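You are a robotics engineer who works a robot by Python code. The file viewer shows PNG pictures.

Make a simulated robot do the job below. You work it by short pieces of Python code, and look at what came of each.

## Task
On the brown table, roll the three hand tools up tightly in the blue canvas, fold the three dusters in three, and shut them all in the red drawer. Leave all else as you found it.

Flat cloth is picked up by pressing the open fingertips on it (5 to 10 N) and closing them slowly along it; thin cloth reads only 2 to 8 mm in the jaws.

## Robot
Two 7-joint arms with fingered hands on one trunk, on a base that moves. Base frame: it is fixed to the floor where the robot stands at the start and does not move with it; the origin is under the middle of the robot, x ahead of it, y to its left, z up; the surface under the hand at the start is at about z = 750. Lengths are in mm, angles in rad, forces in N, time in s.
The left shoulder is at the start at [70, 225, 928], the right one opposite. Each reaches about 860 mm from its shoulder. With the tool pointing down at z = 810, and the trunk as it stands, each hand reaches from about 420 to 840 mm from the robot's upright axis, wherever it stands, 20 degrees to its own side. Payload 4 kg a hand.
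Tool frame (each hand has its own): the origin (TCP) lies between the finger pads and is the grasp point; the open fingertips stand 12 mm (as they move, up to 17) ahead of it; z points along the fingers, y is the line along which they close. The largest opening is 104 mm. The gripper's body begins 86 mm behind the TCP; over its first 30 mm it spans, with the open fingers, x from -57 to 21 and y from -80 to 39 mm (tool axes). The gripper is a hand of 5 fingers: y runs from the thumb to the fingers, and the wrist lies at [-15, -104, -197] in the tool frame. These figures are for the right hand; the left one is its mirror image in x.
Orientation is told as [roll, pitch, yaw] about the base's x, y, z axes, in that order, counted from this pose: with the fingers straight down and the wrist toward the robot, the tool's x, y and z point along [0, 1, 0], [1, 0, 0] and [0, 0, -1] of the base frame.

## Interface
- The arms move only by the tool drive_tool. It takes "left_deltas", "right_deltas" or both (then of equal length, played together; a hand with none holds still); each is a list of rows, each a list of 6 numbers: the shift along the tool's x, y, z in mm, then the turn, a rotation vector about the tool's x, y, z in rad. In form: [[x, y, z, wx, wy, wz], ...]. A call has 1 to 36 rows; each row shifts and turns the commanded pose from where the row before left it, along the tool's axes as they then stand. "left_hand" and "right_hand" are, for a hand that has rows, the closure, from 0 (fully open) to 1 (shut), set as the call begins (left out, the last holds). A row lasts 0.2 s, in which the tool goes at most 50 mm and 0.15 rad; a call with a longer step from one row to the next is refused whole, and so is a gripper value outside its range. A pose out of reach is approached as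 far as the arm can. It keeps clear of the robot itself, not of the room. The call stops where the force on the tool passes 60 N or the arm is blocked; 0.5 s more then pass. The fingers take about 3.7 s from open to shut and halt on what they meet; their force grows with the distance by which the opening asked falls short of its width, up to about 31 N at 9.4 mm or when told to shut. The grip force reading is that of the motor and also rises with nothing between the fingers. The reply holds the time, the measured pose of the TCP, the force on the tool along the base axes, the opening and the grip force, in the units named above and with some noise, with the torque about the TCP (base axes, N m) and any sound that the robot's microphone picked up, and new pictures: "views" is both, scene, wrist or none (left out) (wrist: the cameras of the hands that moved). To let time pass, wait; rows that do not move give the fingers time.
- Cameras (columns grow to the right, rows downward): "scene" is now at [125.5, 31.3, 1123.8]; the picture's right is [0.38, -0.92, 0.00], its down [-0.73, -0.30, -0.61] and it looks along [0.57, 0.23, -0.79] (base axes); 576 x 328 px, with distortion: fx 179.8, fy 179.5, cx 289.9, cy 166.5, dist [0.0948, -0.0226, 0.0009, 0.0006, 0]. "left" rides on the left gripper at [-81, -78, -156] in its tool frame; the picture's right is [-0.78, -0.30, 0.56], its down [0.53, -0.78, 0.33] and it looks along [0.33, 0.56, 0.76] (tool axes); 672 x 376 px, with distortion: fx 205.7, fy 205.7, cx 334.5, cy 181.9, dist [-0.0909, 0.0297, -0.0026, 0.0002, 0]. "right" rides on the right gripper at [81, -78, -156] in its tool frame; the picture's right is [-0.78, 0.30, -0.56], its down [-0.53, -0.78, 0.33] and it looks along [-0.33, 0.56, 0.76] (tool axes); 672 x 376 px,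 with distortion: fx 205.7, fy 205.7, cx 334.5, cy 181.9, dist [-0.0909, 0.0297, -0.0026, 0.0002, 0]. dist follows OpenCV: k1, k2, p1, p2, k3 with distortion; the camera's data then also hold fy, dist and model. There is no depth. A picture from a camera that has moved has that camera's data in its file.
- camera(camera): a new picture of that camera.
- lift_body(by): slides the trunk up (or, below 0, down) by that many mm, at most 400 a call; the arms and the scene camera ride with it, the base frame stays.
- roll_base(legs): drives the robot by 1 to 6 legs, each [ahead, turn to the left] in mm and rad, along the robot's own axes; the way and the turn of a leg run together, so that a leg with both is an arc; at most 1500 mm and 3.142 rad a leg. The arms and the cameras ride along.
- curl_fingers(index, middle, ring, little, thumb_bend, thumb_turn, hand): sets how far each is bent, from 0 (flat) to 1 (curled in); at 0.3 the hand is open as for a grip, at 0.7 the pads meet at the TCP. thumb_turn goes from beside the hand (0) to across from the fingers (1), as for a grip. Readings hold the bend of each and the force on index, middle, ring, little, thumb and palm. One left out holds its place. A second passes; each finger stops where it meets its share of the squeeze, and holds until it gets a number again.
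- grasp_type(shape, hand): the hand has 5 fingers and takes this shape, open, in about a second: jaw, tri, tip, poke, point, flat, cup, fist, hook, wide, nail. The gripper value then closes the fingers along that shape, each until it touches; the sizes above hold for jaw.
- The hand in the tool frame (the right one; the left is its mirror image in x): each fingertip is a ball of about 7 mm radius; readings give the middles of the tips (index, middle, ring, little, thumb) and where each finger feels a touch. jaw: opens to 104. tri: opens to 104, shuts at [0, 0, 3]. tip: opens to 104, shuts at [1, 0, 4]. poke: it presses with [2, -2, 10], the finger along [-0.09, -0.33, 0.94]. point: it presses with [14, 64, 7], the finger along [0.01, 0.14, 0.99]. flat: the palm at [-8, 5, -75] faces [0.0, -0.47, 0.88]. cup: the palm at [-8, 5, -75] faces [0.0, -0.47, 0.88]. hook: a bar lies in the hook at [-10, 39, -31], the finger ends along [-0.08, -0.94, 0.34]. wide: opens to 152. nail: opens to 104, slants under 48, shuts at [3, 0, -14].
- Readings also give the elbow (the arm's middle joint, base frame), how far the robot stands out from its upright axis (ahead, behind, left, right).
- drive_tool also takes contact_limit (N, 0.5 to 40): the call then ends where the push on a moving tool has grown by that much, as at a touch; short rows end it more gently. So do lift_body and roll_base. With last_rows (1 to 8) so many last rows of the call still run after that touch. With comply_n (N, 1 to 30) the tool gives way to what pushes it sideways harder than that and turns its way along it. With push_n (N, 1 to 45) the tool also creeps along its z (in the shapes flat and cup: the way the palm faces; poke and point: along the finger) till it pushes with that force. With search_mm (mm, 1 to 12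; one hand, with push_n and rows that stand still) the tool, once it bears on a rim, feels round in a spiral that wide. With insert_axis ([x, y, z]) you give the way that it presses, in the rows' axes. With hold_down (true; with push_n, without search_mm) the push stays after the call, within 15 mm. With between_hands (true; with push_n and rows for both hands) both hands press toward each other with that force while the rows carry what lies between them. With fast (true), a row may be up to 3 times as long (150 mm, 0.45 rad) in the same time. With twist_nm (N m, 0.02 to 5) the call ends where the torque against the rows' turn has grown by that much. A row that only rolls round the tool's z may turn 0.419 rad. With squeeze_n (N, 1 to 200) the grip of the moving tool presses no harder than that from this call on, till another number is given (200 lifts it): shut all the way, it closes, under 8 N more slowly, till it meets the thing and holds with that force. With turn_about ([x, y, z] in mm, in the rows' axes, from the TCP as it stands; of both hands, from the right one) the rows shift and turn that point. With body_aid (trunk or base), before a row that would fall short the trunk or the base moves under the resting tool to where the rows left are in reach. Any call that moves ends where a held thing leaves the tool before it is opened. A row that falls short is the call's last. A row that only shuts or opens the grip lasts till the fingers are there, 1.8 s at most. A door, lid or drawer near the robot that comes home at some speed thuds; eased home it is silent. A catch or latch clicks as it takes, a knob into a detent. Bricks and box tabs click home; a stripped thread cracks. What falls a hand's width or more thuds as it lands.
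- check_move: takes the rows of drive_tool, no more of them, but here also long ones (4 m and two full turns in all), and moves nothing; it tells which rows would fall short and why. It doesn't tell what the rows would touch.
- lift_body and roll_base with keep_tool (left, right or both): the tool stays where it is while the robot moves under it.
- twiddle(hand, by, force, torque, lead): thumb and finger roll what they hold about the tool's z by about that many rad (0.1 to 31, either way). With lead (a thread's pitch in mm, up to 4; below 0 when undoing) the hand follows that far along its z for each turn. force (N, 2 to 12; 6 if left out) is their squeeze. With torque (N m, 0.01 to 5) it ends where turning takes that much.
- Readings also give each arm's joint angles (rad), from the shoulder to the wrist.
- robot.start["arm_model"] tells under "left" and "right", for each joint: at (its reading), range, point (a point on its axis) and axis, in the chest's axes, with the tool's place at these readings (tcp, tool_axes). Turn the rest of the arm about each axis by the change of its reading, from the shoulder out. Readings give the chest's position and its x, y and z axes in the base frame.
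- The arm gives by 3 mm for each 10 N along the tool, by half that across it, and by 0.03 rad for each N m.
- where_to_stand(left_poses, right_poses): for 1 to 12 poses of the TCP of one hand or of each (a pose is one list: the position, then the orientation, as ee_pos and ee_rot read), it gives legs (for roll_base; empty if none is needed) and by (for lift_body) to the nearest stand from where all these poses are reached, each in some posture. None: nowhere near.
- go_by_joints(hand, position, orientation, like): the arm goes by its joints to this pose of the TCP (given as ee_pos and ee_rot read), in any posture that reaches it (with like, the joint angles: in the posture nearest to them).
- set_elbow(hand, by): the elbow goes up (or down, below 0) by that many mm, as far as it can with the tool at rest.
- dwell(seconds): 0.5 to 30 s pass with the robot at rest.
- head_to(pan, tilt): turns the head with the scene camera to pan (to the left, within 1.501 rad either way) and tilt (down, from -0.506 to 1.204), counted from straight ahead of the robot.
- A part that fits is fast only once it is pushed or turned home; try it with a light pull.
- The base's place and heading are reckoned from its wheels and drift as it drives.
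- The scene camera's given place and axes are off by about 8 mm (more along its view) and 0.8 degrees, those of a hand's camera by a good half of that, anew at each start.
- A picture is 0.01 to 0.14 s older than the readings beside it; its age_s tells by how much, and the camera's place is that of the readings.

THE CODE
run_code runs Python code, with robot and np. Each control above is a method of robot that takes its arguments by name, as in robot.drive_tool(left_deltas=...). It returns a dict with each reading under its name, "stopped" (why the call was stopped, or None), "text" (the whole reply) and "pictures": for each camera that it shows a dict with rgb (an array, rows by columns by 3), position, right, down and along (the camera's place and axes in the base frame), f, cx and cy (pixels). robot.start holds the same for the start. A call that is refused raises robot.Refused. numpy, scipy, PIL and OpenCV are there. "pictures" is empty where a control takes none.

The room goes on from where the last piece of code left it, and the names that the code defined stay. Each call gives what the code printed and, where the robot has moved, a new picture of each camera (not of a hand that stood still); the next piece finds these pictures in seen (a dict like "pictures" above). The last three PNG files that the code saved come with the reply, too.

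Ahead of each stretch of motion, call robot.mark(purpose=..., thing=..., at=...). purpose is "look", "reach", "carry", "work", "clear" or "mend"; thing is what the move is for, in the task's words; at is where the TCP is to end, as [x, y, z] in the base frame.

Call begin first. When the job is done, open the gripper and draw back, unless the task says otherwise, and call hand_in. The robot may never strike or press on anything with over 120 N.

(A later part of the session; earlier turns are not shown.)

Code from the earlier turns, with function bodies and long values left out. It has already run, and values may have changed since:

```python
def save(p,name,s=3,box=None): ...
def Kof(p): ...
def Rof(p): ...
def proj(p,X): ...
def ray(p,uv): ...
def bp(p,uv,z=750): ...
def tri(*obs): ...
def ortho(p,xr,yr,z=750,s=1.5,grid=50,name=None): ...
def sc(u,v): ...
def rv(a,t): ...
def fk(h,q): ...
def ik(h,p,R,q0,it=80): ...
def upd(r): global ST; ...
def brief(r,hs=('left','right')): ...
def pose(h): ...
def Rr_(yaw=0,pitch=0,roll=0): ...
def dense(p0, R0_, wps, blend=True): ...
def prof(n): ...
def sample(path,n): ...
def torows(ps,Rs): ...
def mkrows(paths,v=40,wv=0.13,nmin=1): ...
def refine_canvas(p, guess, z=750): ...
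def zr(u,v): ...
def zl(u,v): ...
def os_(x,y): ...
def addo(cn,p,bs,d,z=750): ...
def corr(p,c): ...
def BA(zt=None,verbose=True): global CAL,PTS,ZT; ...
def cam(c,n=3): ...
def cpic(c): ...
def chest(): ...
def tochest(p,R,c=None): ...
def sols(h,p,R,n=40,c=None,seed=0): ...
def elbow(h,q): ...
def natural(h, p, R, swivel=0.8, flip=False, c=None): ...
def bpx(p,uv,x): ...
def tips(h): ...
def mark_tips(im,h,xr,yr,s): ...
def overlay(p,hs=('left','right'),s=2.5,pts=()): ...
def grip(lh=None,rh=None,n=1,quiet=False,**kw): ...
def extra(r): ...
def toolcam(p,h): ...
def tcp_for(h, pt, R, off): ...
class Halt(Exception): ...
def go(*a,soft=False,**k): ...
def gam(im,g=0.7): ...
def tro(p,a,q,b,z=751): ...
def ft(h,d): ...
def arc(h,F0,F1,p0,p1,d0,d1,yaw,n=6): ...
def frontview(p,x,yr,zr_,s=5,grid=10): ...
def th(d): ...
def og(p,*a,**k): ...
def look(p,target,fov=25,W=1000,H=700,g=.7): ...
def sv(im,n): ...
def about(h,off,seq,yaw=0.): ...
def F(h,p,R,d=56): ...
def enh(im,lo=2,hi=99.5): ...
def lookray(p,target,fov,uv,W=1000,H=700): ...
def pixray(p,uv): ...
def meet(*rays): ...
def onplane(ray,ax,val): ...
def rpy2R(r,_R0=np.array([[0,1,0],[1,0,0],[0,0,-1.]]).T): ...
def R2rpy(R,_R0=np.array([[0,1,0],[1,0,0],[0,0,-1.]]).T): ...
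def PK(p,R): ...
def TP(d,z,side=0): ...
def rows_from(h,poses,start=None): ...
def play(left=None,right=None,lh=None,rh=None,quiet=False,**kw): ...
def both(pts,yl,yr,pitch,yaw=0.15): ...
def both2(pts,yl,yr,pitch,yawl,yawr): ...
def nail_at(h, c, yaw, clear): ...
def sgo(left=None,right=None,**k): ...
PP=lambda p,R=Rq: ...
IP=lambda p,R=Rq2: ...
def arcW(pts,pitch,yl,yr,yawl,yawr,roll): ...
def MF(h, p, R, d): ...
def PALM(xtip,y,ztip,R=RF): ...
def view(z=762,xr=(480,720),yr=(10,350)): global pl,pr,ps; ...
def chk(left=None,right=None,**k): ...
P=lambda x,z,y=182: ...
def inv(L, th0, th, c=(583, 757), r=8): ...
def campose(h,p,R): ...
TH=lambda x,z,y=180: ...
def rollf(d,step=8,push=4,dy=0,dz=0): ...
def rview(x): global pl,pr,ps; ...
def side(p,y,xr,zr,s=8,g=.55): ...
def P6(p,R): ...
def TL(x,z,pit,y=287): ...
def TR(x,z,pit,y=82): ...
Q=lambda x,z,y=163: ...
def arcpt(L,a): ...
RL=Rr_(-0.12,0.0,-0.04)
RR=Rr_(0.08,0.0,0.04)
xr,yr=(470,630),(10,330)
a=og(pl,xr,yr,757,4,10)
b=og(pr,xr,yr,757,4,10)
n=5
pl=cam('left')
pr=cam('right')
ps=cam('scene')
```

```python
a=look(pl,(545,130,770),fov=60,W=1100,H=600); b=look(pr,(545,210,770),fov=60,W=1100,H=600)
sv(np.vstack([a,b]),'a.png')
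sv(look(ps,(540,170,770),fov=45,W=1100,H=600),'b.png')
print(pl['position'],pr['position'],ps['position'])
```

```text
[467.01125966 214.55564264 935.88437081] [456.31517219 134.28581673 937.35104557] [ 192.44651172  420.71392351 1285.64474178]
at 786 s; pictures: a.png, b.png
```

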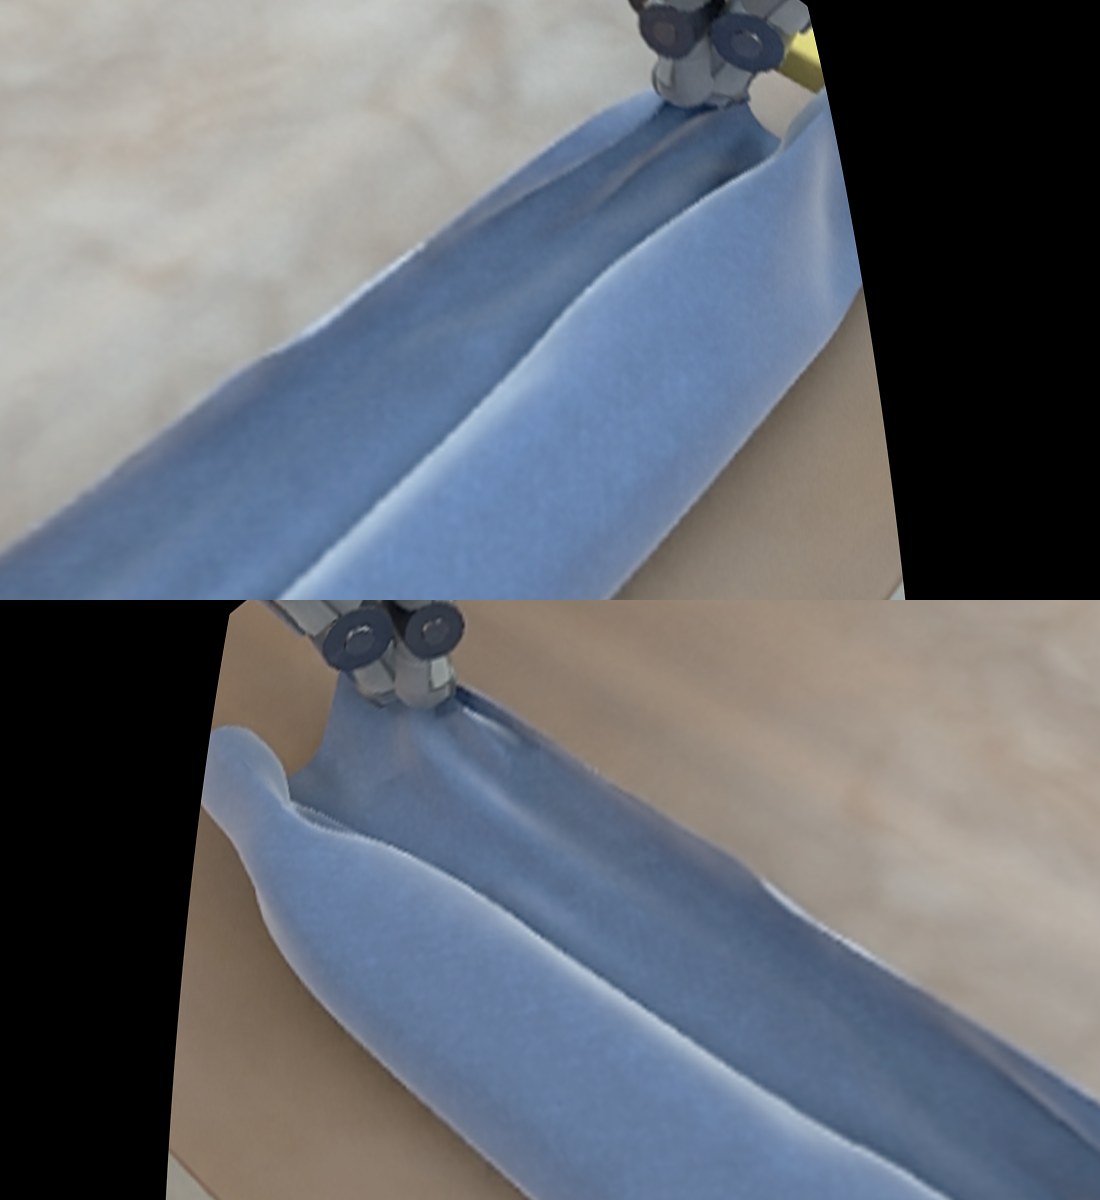

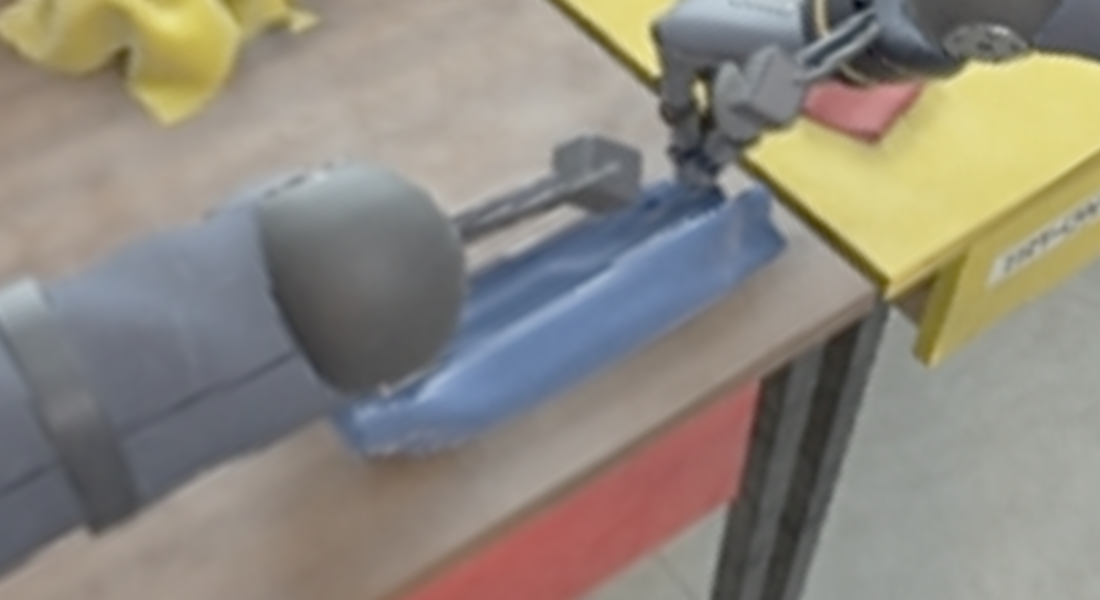

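```python
robot.mark(purpose='work',thing='blue canvas: wrap the tail over the roll',at=[520,278,791])
L=[((553,278,793),Rr_(-0.12,-0.22,-0.04)),((537,278,797),Rr_(-0.12,-0.36,-0.04)),((521,278,792),Rr_(-0.12,-0.5,-0.04))]
Rw=[((552,62,792),Rr_(0.08,-0.22,0.04)),((537,62,796),Rr_(0.08,-0.36,0.04)),((521,62,791),Rr_(0.08,-0.5,0.04))]
r=sgo(left=L,right=Rw,v=8,wv=0.07,soft=True,hold=1)
view(775,(440,620),(0,340))
a=look(pl,(520,130,770),fov=60,W=1100,H=600); b=look(pr,(520,210,770),fov=60,W=1100,H=600)
sv(np.vstack([a,b]),'a.png')
```

```text
t=788.4 stop=None
  left p=[521.7, 277.9, 791.6] rot=[-0.037, -0.503, -0.126] F=[1.2, -0.9, 0.5] w=0.0 g=16.2 ff=[0.0, 0.1, 0.0, 0.0, 0.0, 0.0]
  right p=[521.2, 62.5, 790.7] rot=[0.044, -0.503, 0.08] F=[-0.4, -0.8, -0.3] w=0.0 g=15.7 ff=[0.0, 0.1, 0.1, 0.0, 0.0, 0.1]
at 792 s; pictures: scene, right, left, o.png, a.png
```

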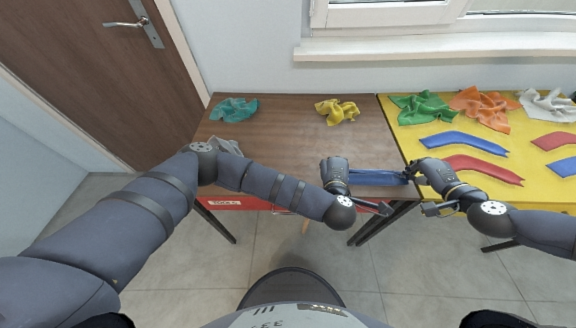

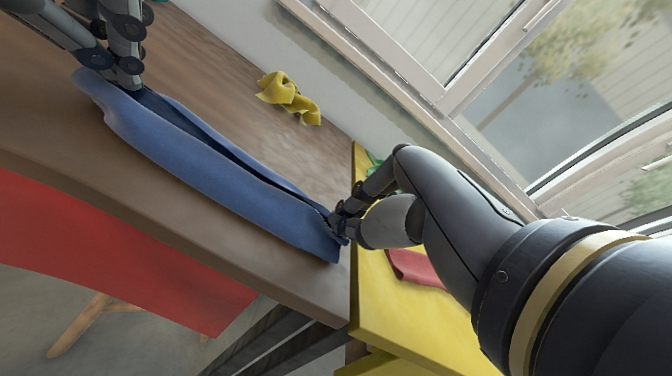

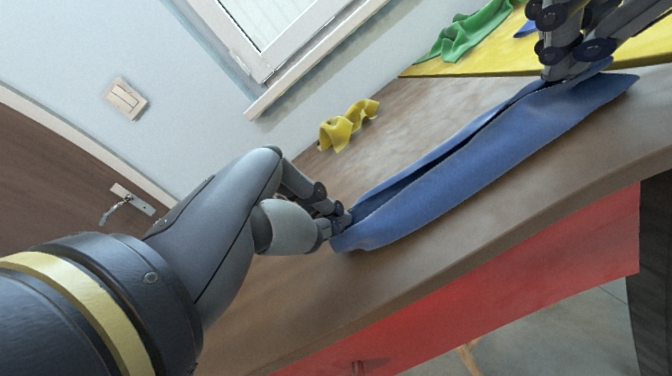

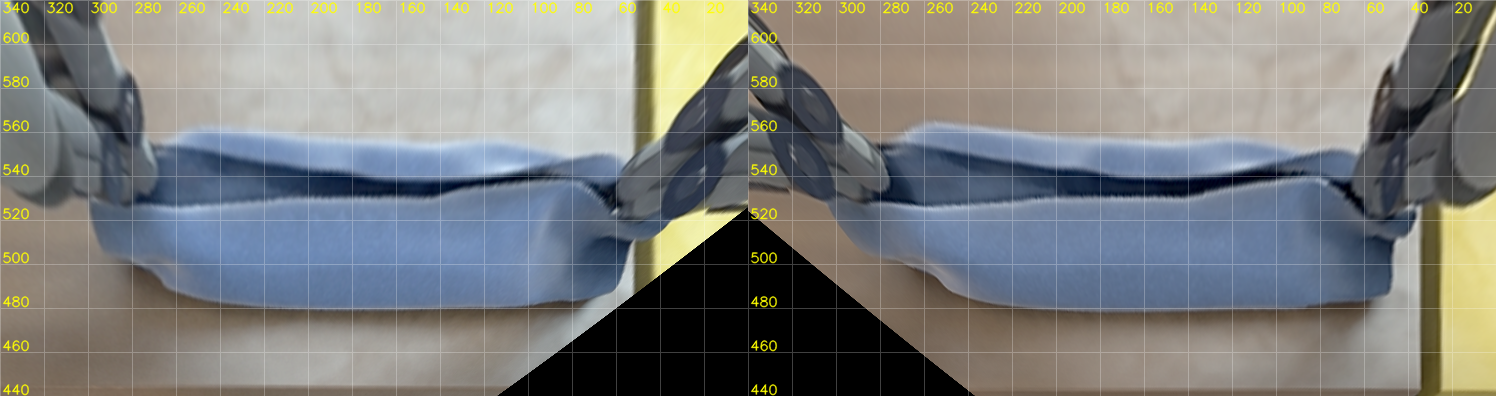

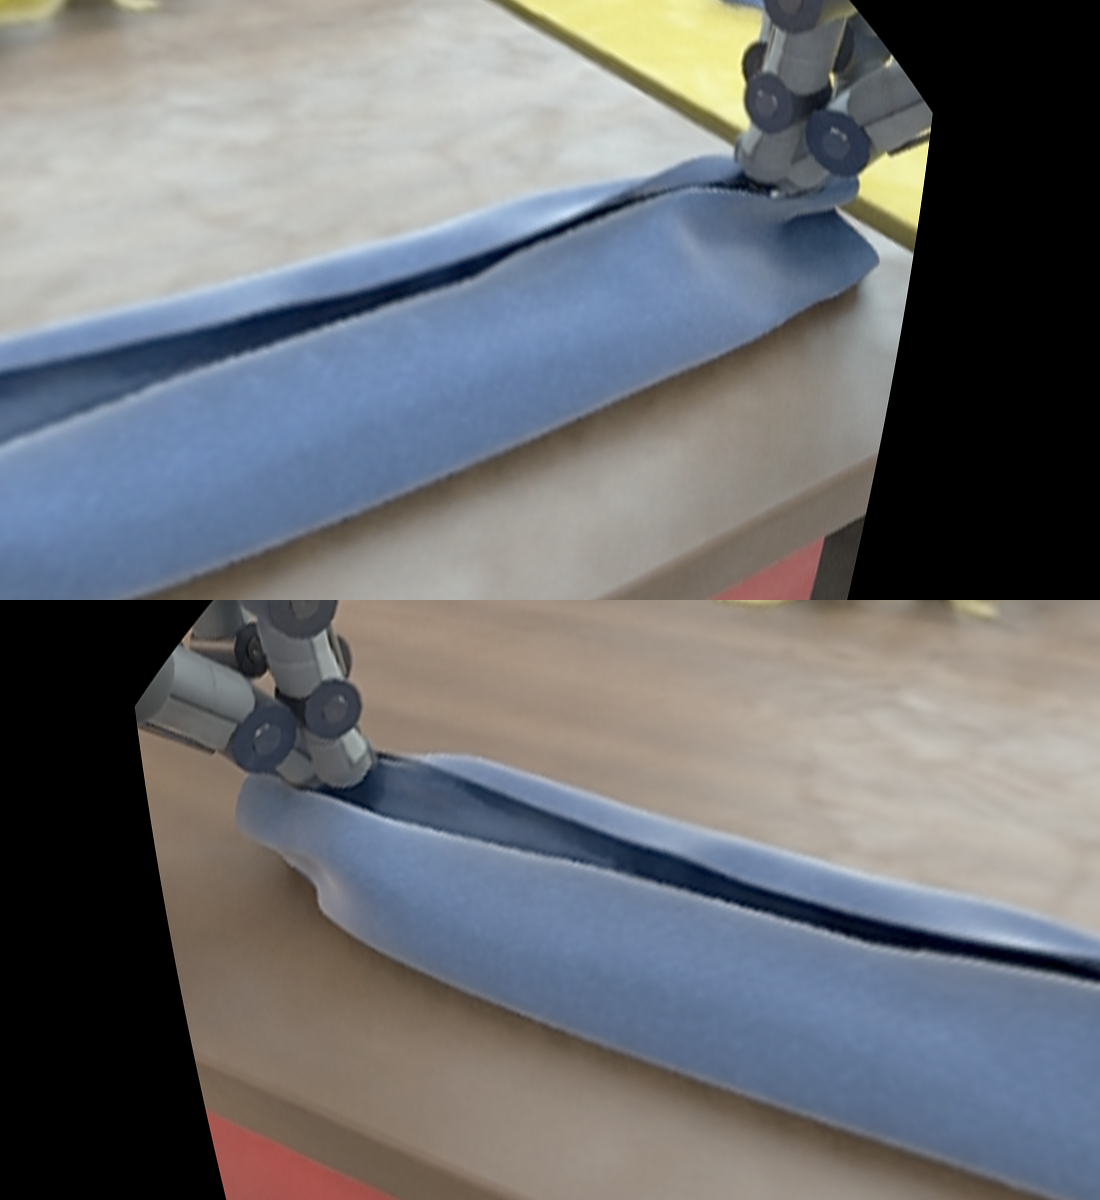

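```python
robot.mark(purpose='work',thing='blue canvas: wrap the tail over the roll',at=[503,278,780])
L=[((511,279,787),Rr_(-0.12,-0.5,-0.04)),((503,279,780),Rr_(-0.12,-0.5,-0.04))]
Rw=[((511,61,786),Rr_(0.08,-0.5,0.04)),((503,61,779),Rr_(0.08,-0.5,0.04))]
r=sgo(left=L,right=Rw,v=6,wv=0.07,soft=True,hold=1)
view(772,(440,620),(0,340))
a=look(pl,(510,130,770),fov=60,W=1100,H=600); b=look(pr,(510,210,770),fov=60,W=1100,H=600)
sv(np.vstack([a,b]),'a.png')
sv(look(ps,(520,170,770),fov=40,W=1100,H=600),'b.png')
```

```text
t=794.4 stop=None
  left p=[502.9, 279.7, 779.7] rot=[-0.037, -0.503, -0.117] F=[2.3, -0.7, -0.1] w=0.0 g=16.4 ff=[0.0, 0.1, 0.0, 0.0, 0.1, 0.1]
  right p=[502.9, 60.4, 779.2] rot=[0.044, -0.503, 0.082] F=[-1.2, -1.7, -0.5] w=0.0 g=16.4 ff=[0.0, 0.1, 0.0, 0.0, 0.0, 0.0]
at 798 s; pictures: scene, right, left, o.png, a.png, b.png
```

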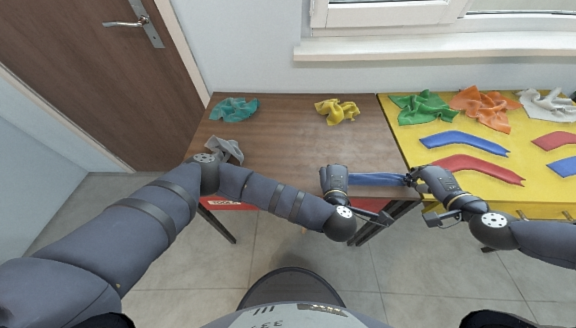

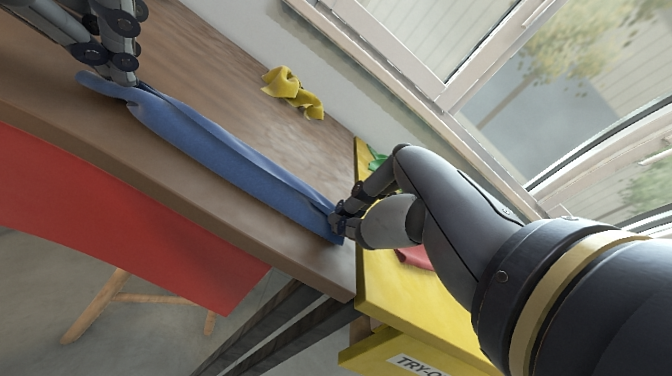

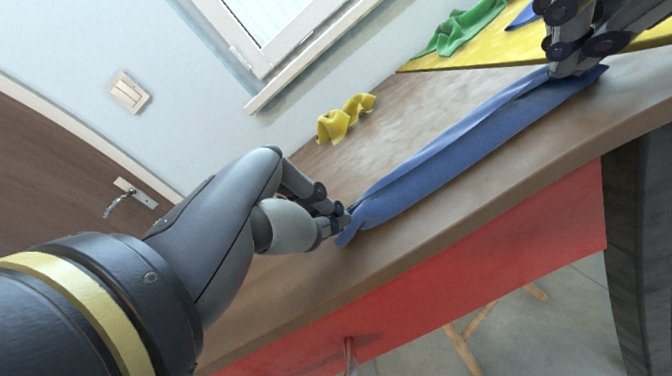

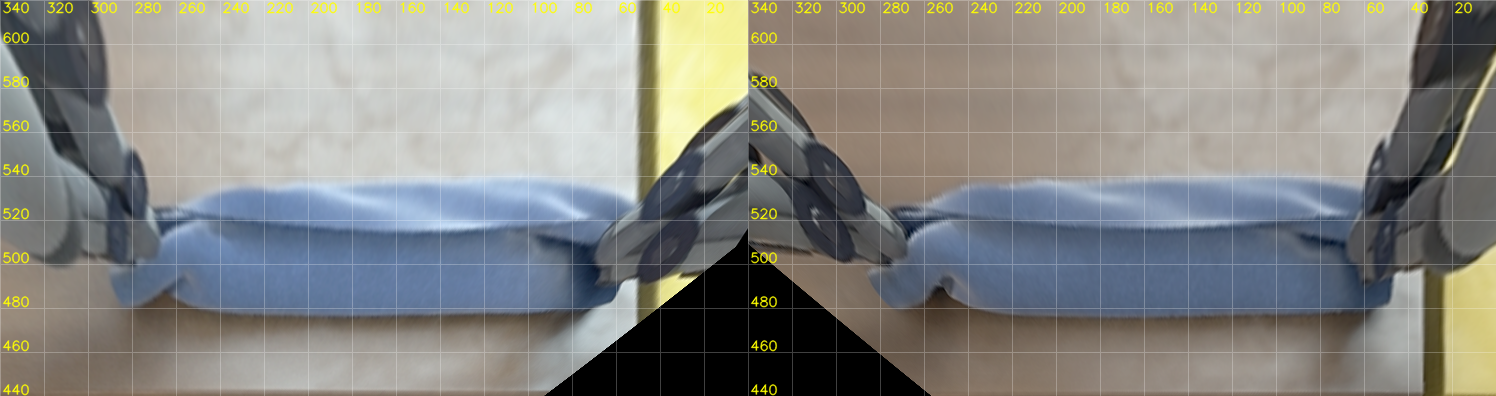

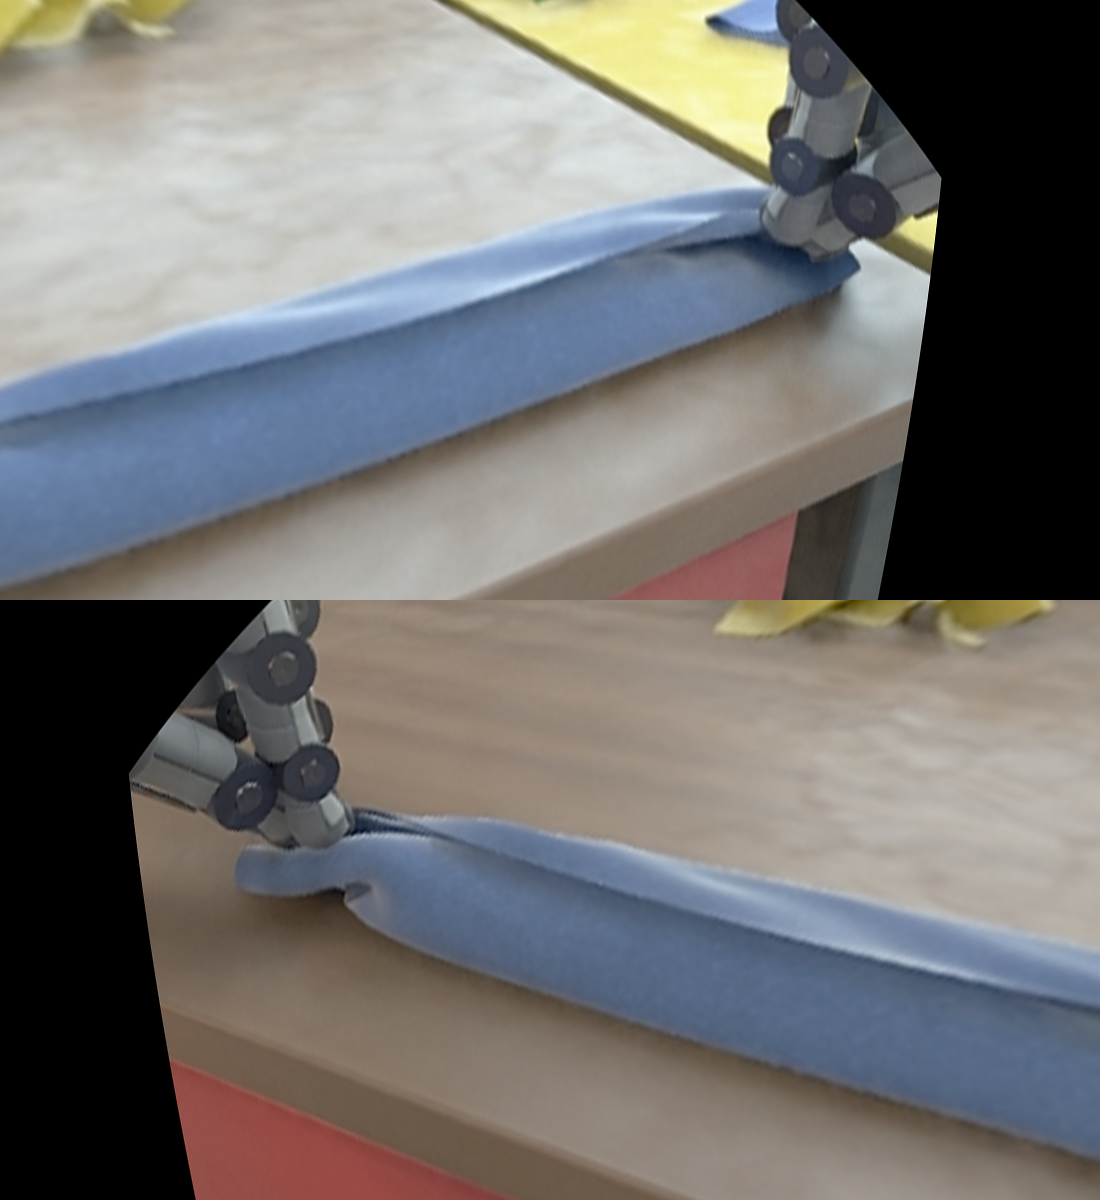

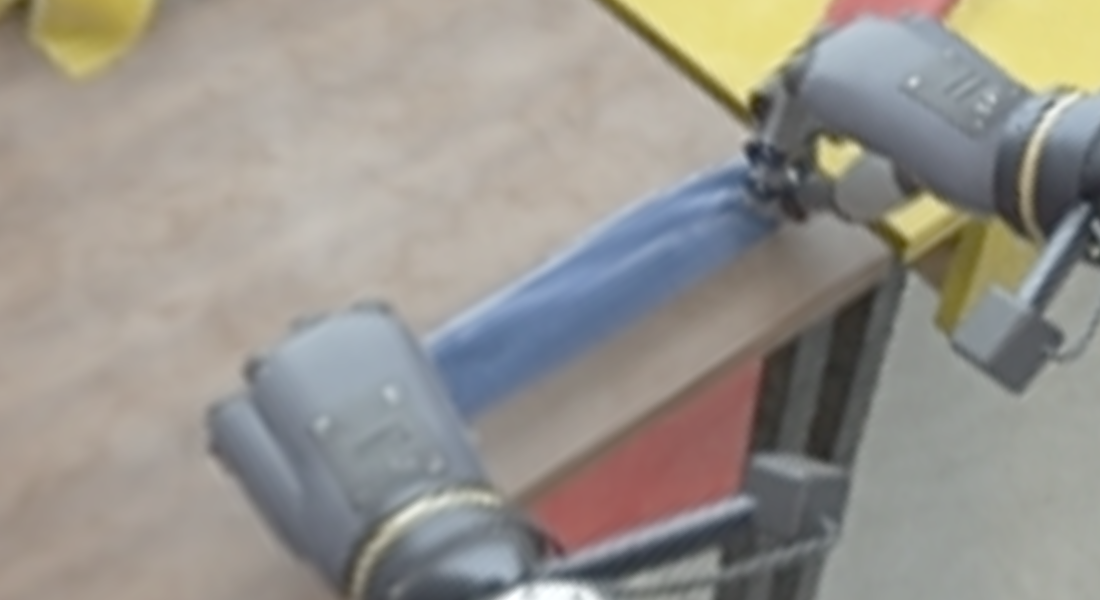

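```python
robot.mark(purpose='clear',thing='blue canvas roll',at=[480,284,830])
def relrows(h,n,dy):
    p,R=pose(h); return [(p+R@np.array([0,dy*(i+1),0]),R) for i in range(n)]
r=play(left=relrows('left',4,-1.8),right=relrows('right',4,-1.8),lh=0.85,rh=0.85,squeeze_n=200)
L=[((487,283,792),Rr_(-0.12,-0.45,-0.04)),((482,286,830),Rr_(-0.12,-0.25,-0.04))]
Rw=[((487,57,792),Rr_(0.08,-0.45,0.04)),((482,54,830),Rr_(0.08,-0.25,0.04))]
r=sgo(left=L,right=Rw,v=10,wv=0.07,soft=True,hold=2)
view(772,(440,620),(0,340))
a=look(pl,(510,150,770),fov=70,W=1100,H=600); b=look(pr,(510,190,770),fov=70,W=1100,H=600)
sv(np.vstack([a,b]),'a.png')
sv(look(ps,(520,170,770),fov=40,W=1100,H=600),'b.png')
```

```text
t=799.9 stop=None
  left p=[496.6, 280.1, 776.2] rot=[-0.044, -0.497, -0.115] F=[1.6, -0.7, -0.7] w=16.1 g=0.1 ff=[0.0, 0.0, 0.1, 0.0, 0.0, 0.0]
  right p=[496.7, 60.0, 776.1] rot=[0.042, -0.503, 0.082] F=[-1.3, -2.8, -0.7] w=13.9 g=0.0 ff=[0.0, 0.0, 0.0, 0.0, 0.0, 0.2]
t=802.3 stop=None
  left p=[481.7, 285.5, 829.8] rot=[-0.044, -0.25, -0.12] F=[0.7, 0.0, -0.3] w=16.1 g=0.0 ff=[0.0, 0.1, 0.0, 0.0, 0.1, 0.1]
  right p=[482.8, 53.9, 829.9] rot=[0.038, -0.248, 0.077] F=[-2.5, -1.2, 0.4] w=14.3 g=0.0 ff=[0.0, 0.0, 0.1, 0.1, 0.0, 0.0]
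   >> left_mean force: [0.67, 0.01, -0.4]
   >> right_mean force: [-2.3, -1.13, 0.32]
at 802 s; pictures: scene, right, left, o.png, a.png, b.png
```

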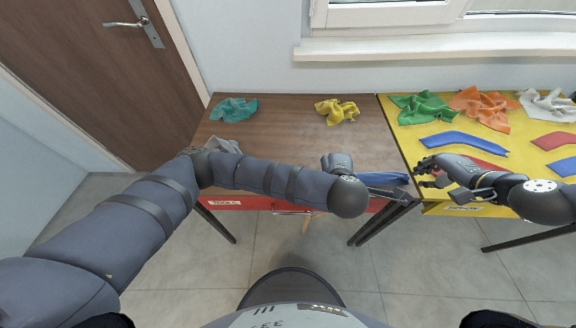

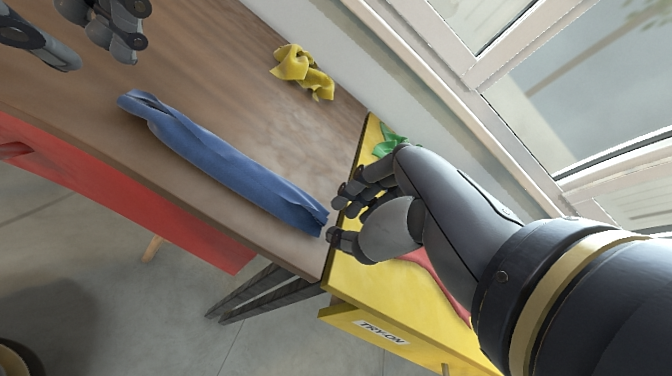

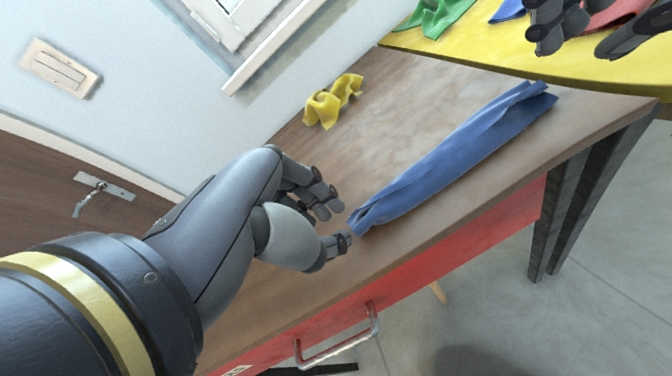

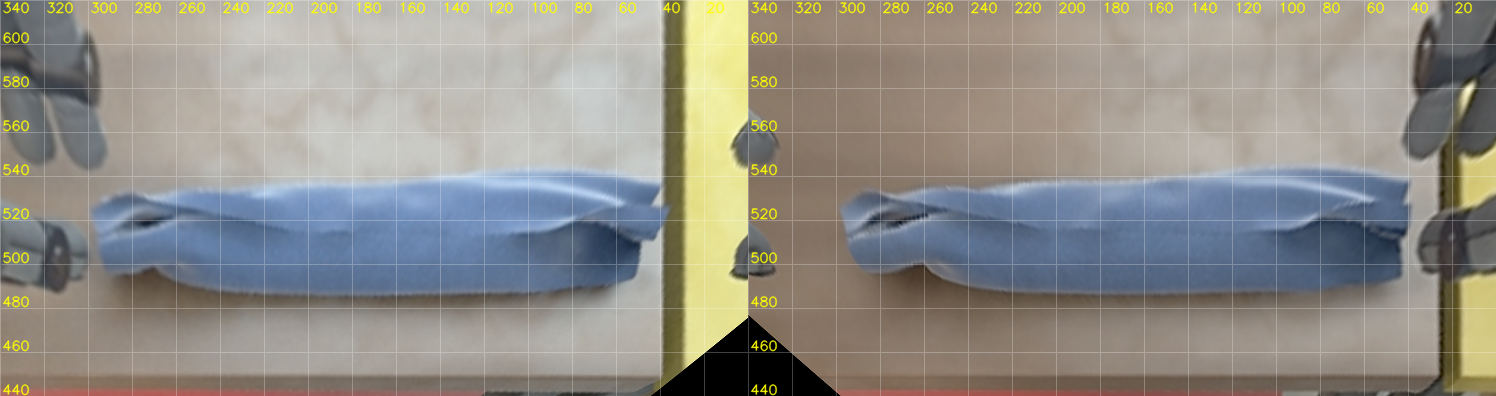

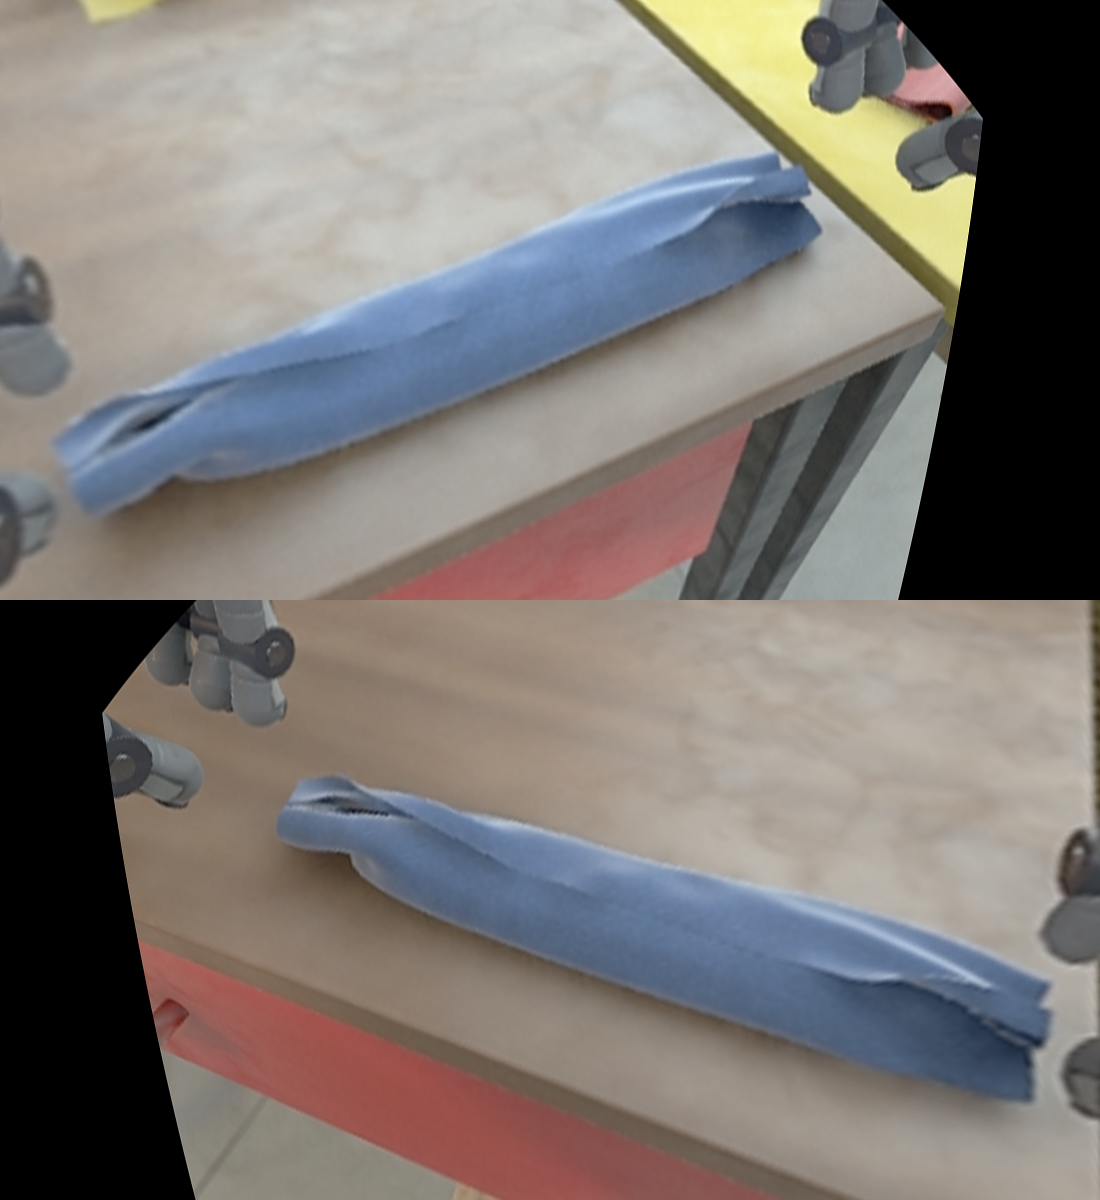

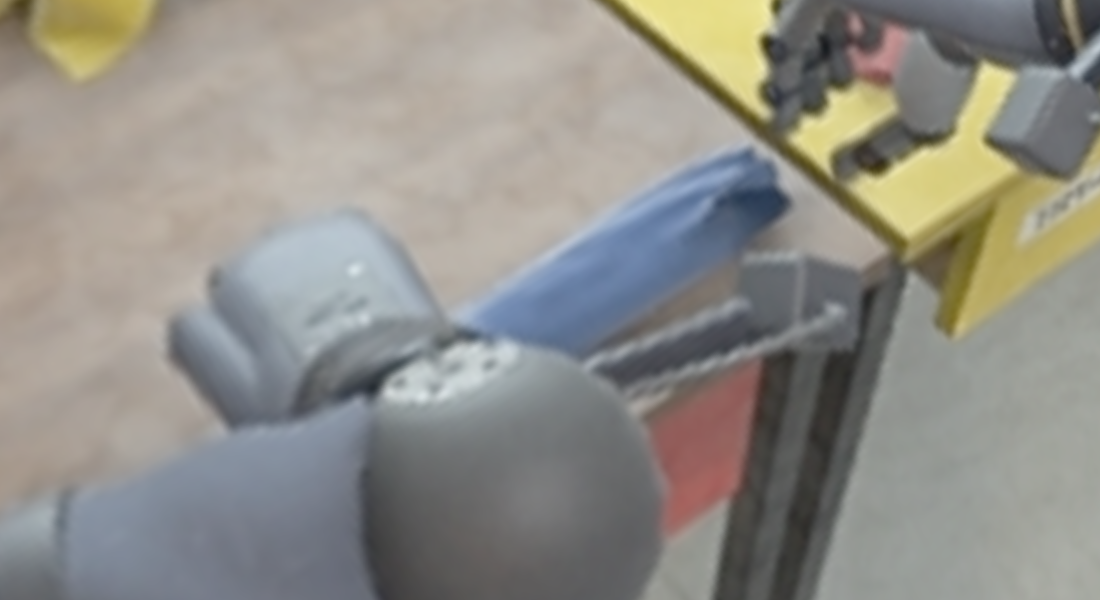

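```python
L=[((490,340,880),Rr_(0,-0.1,0)),((505,660,905),Rr_(0.25,0,0))]
Rw=[((490,110,880),Rr_(0.1,-0.1,0)),((560,450,890),Rr_(0.6,0,0))]
print(chk(left=L,right=Rw))
robot.mark(purpose='reach',thing='grey duster',at=[505,660,905])
r=sgo(left=L,right=Rw,v=45,lh=0.65,rh=0.65,hold=1)
ps=cam('scene');pl=cam('left');pr=cam('right')
G=(600,680,770)
sv(look(pl,G,fov=55,W=1000,H=750),'a.png'); sv(look(pr,G,fov=50,W=1000,H=750),'b.png')
sv(np.hstack([og(pl,(470,790),(530,850),755,2.2,20),og(pr,(470,790),(530,850),755,2.2,20)]),'o.png')
print(pl['position'],pr['position'],ps['position'])
print(r['text'])
```

```text
every row is in reach
t=806.5 stop=None
  left p=[504.4, 660.6, 906.0] rot=[0.002, 0.0, 0.249] F=[1.7, 0.8, -0.9] w=35.6 g=0.1 ff=[0.0, 0.0, 0.1, 0.0, 0.0, 0.0]
  right p=[558.9, 450.5, 889.6] rot=[-0.002, 0.005, 0.597] F=[-1.2, -1.6, 0.3] w=36.6 g=0.1 ff=[0.0, 0.0, 0.1, 0.0, 0.0, 0.1]
[ 452.42259575  563.04088147 1061.65690644] [ 443.42773944  476.69571781 1049.35764615] [ 192.74474204  420.91189893 1284.74165645]
time_s: 806.5
left_ee_pos: [504.4, 660.6, 906.0]
left_ee_rot: [0.002, 0.0, 0.249]
left_contact_force: [1.7, 0.8, -0.9]
left_wrist_torque: [-0.07, 0.03, -0.24]
left_gripper_width: 35.6
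left_grasp_force: 0.1
left_shape: jaw
left_bend: [0.56, 0.56, 0.56, 0.56, 0.56, 1.0]
left_finger forces: [0.0, 0.0, 0.1, 0.0, 0.0, 0.0]
left_fingertips: [[-5.6, 24.7, 4.2], [10.9, 26.0, 4.4], [27.5, 25.9, -0.9], [42.3, 28.4, -12.9], [0.1, -25.9, 3.4]]
left_joint angles: [1.494, 1.131, -1.47, 2.374, 0.929, -1.548, 1.463]
left_elbow: [274.0, 933.0, 1089.0]
right_ee_pos: [558.9, 450.5, 889.6]
right_ee_rot: [-0.002, 0.005, 0.597]
right_contact_force: [-1.2, -1.6, 0.3]
right_wrist_torque: [0.25, -0.03, 0.27]
right_gripper_width: 36.6
right_grasp_force: 0.1
right_shape: jaw
right_bend: [0.57, 0.56, 0.56, 0.56, 0.56, 1.0]
right_finger forces: [0.0, 0.0, 0.1, 0.0, 0.0, 0.1]
right_fingertips: [[6.4, 25.0, 3.2], [-10.6, 24.0, 3.4], [-27.7, 25.8, 0.6], [-41.9, 28.3, -11.8], [0.3, -25.7, 2.7]]
right_joint angles: [1.026, 0.3, -0.993, 1.925, 0.723, -1.597, 0.663]
right_elbow: [412.0, 114.0, 943.0]
left joints allow a turn about the tool's z of: [4.189, -1.571]
right joints allow a turn about the tool's z of: [2.443, -3.491]
trunk travel left (down, up): [-594.0, 346.0]
robot x, y, heading: [60.3, 411.9, 0.024]
stands out: [570.0, 270.0, 580.0, 380.0]
chest position: [56.8, 413.5, 1099.2]
chest axes: [[0.9998, 0.0208, -0.0002], [-0.0208, 0.9998, 0.0001], [0.0002, -0.0001, 1.0]]
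head pan, tilt: [0.0, 0.951]
at 806 s; pictures: scene, right, left, a.png, b.png, o.png
```

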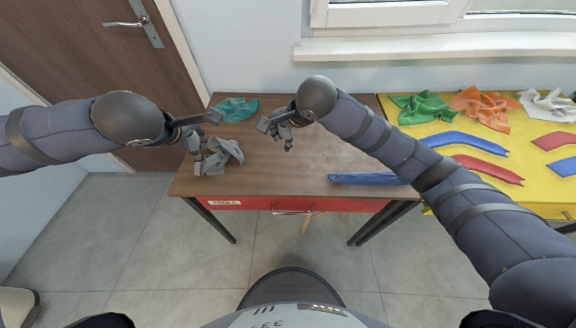

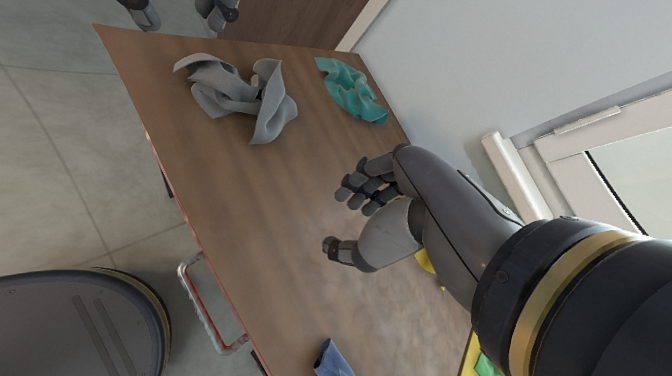

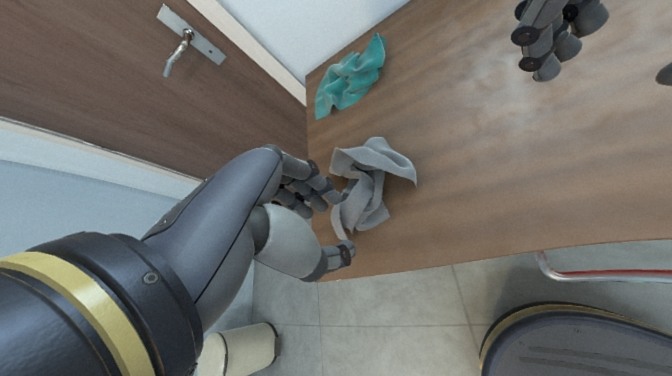

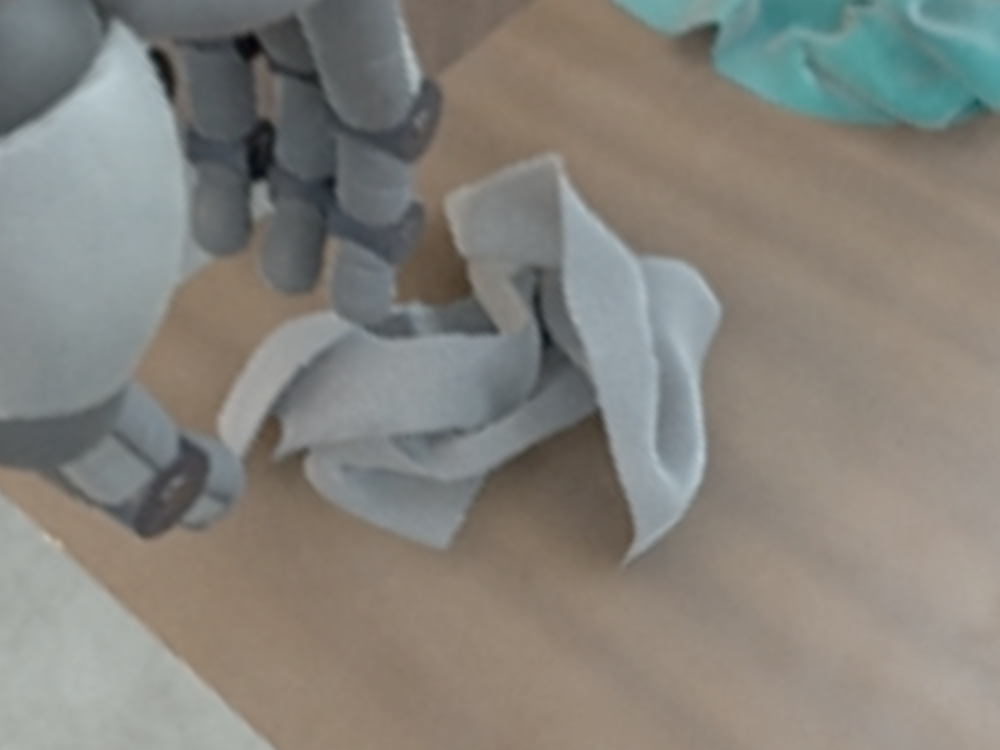

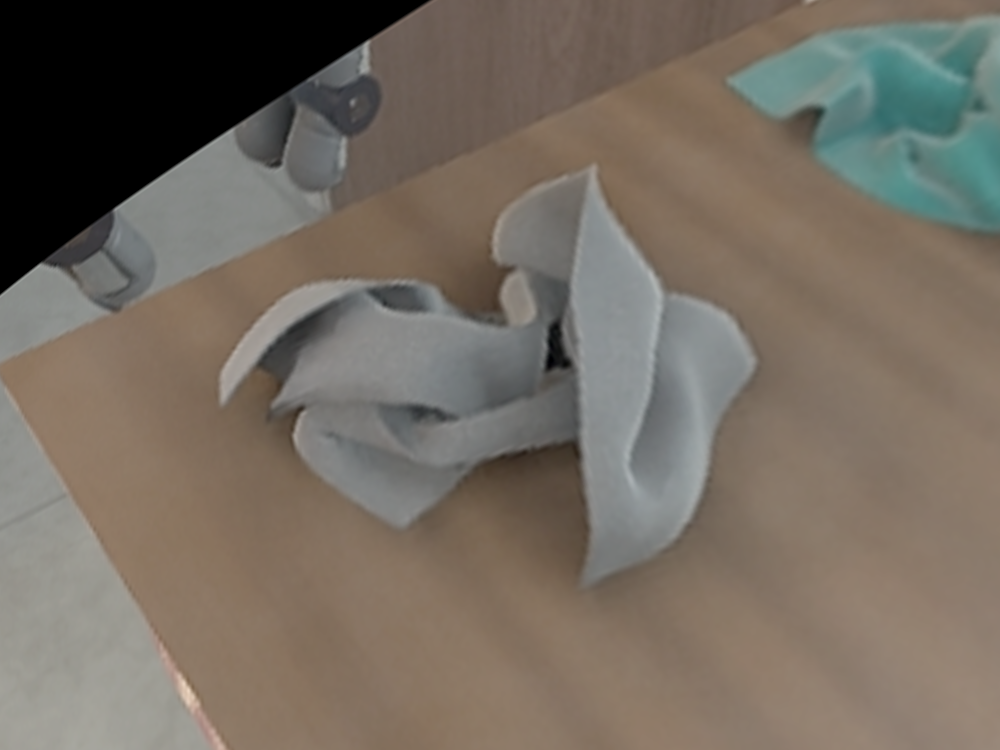

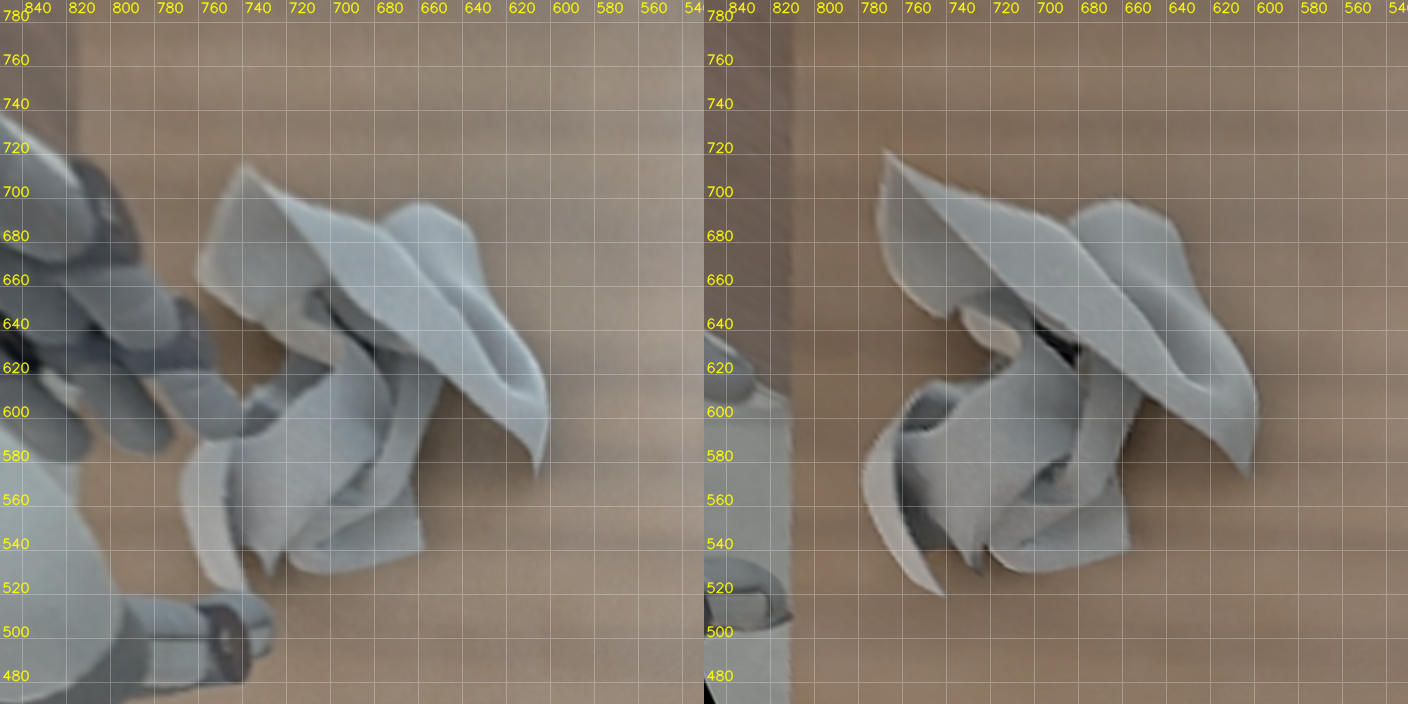

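```python
G=(600,680,770)
pts={'A':((622,570),(582,588)),'B':((556,155),(594,166)),'C':((447,547),(404,528)),'D':((273,460),(267,419)),'E':((238,458),(223,404)),'F':((720,312),(756,362)),'G':((445,205),(493,240)),'H':((638,258),(662,293))}
for k,(a,b) in pts.items():
    print(k, meet(lookray(pl,G,a,55,1000,750),lookray(pr,G,b,50,1000,750)) if False else '')
```

```text
A 
B 
C 
D 
E 
F 
G 
H
at 806 s; pictures: none, as the robot has not moved
```

```python
def T2(pa,pb,G,fa,fb,pts,W=1000,H=750):
    out={}
    for k,(a,b) in pts.items():
        X,res=meet(lookray(pa,G,fa,a,W,H),lookray(pb,G,fb,b,W,H)); out[k]=X; print(k,X,res)
    return out
Q=T2(pl,pr,G,55,50,pts)
gl0,gr0=pl,pr
sv(look(ps,G,fov=30,W=1000,H=750),'a.png')
sv(np.hstack([look(pl,(660,700,790),fov=28,W=750,H=750),look(pr,(660,700,790),fov=25,W=750,H=750)]),'b.png')
sv(np.hstack([look(pl,(560,705,780),fov=30,W=750,H=750),look(pr,(560,705,780),fov=26,W=750,H=750)]),'c.png')
```

```text
A [576.1 606.5 746.6] [0.8, 0.8]
B [656.9 700.2 822.7] [0.1, 0.1]
C [542.5 657.7 752.1] [0.0, 0.0]
D [530.8 731.5 747.3] [0.5, 0.5]
E [518.1 732.2 764.8] [0.8, 0.8]
F [684.  635.1 758.8] [1.4, 1.4]
G [662.9 763.  746.7] [3.1, 3.1]
H [664.4 666.2 784. ] [1.0, 1.0]
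at 806 s; pictures: a.png, b.png, c.png
```

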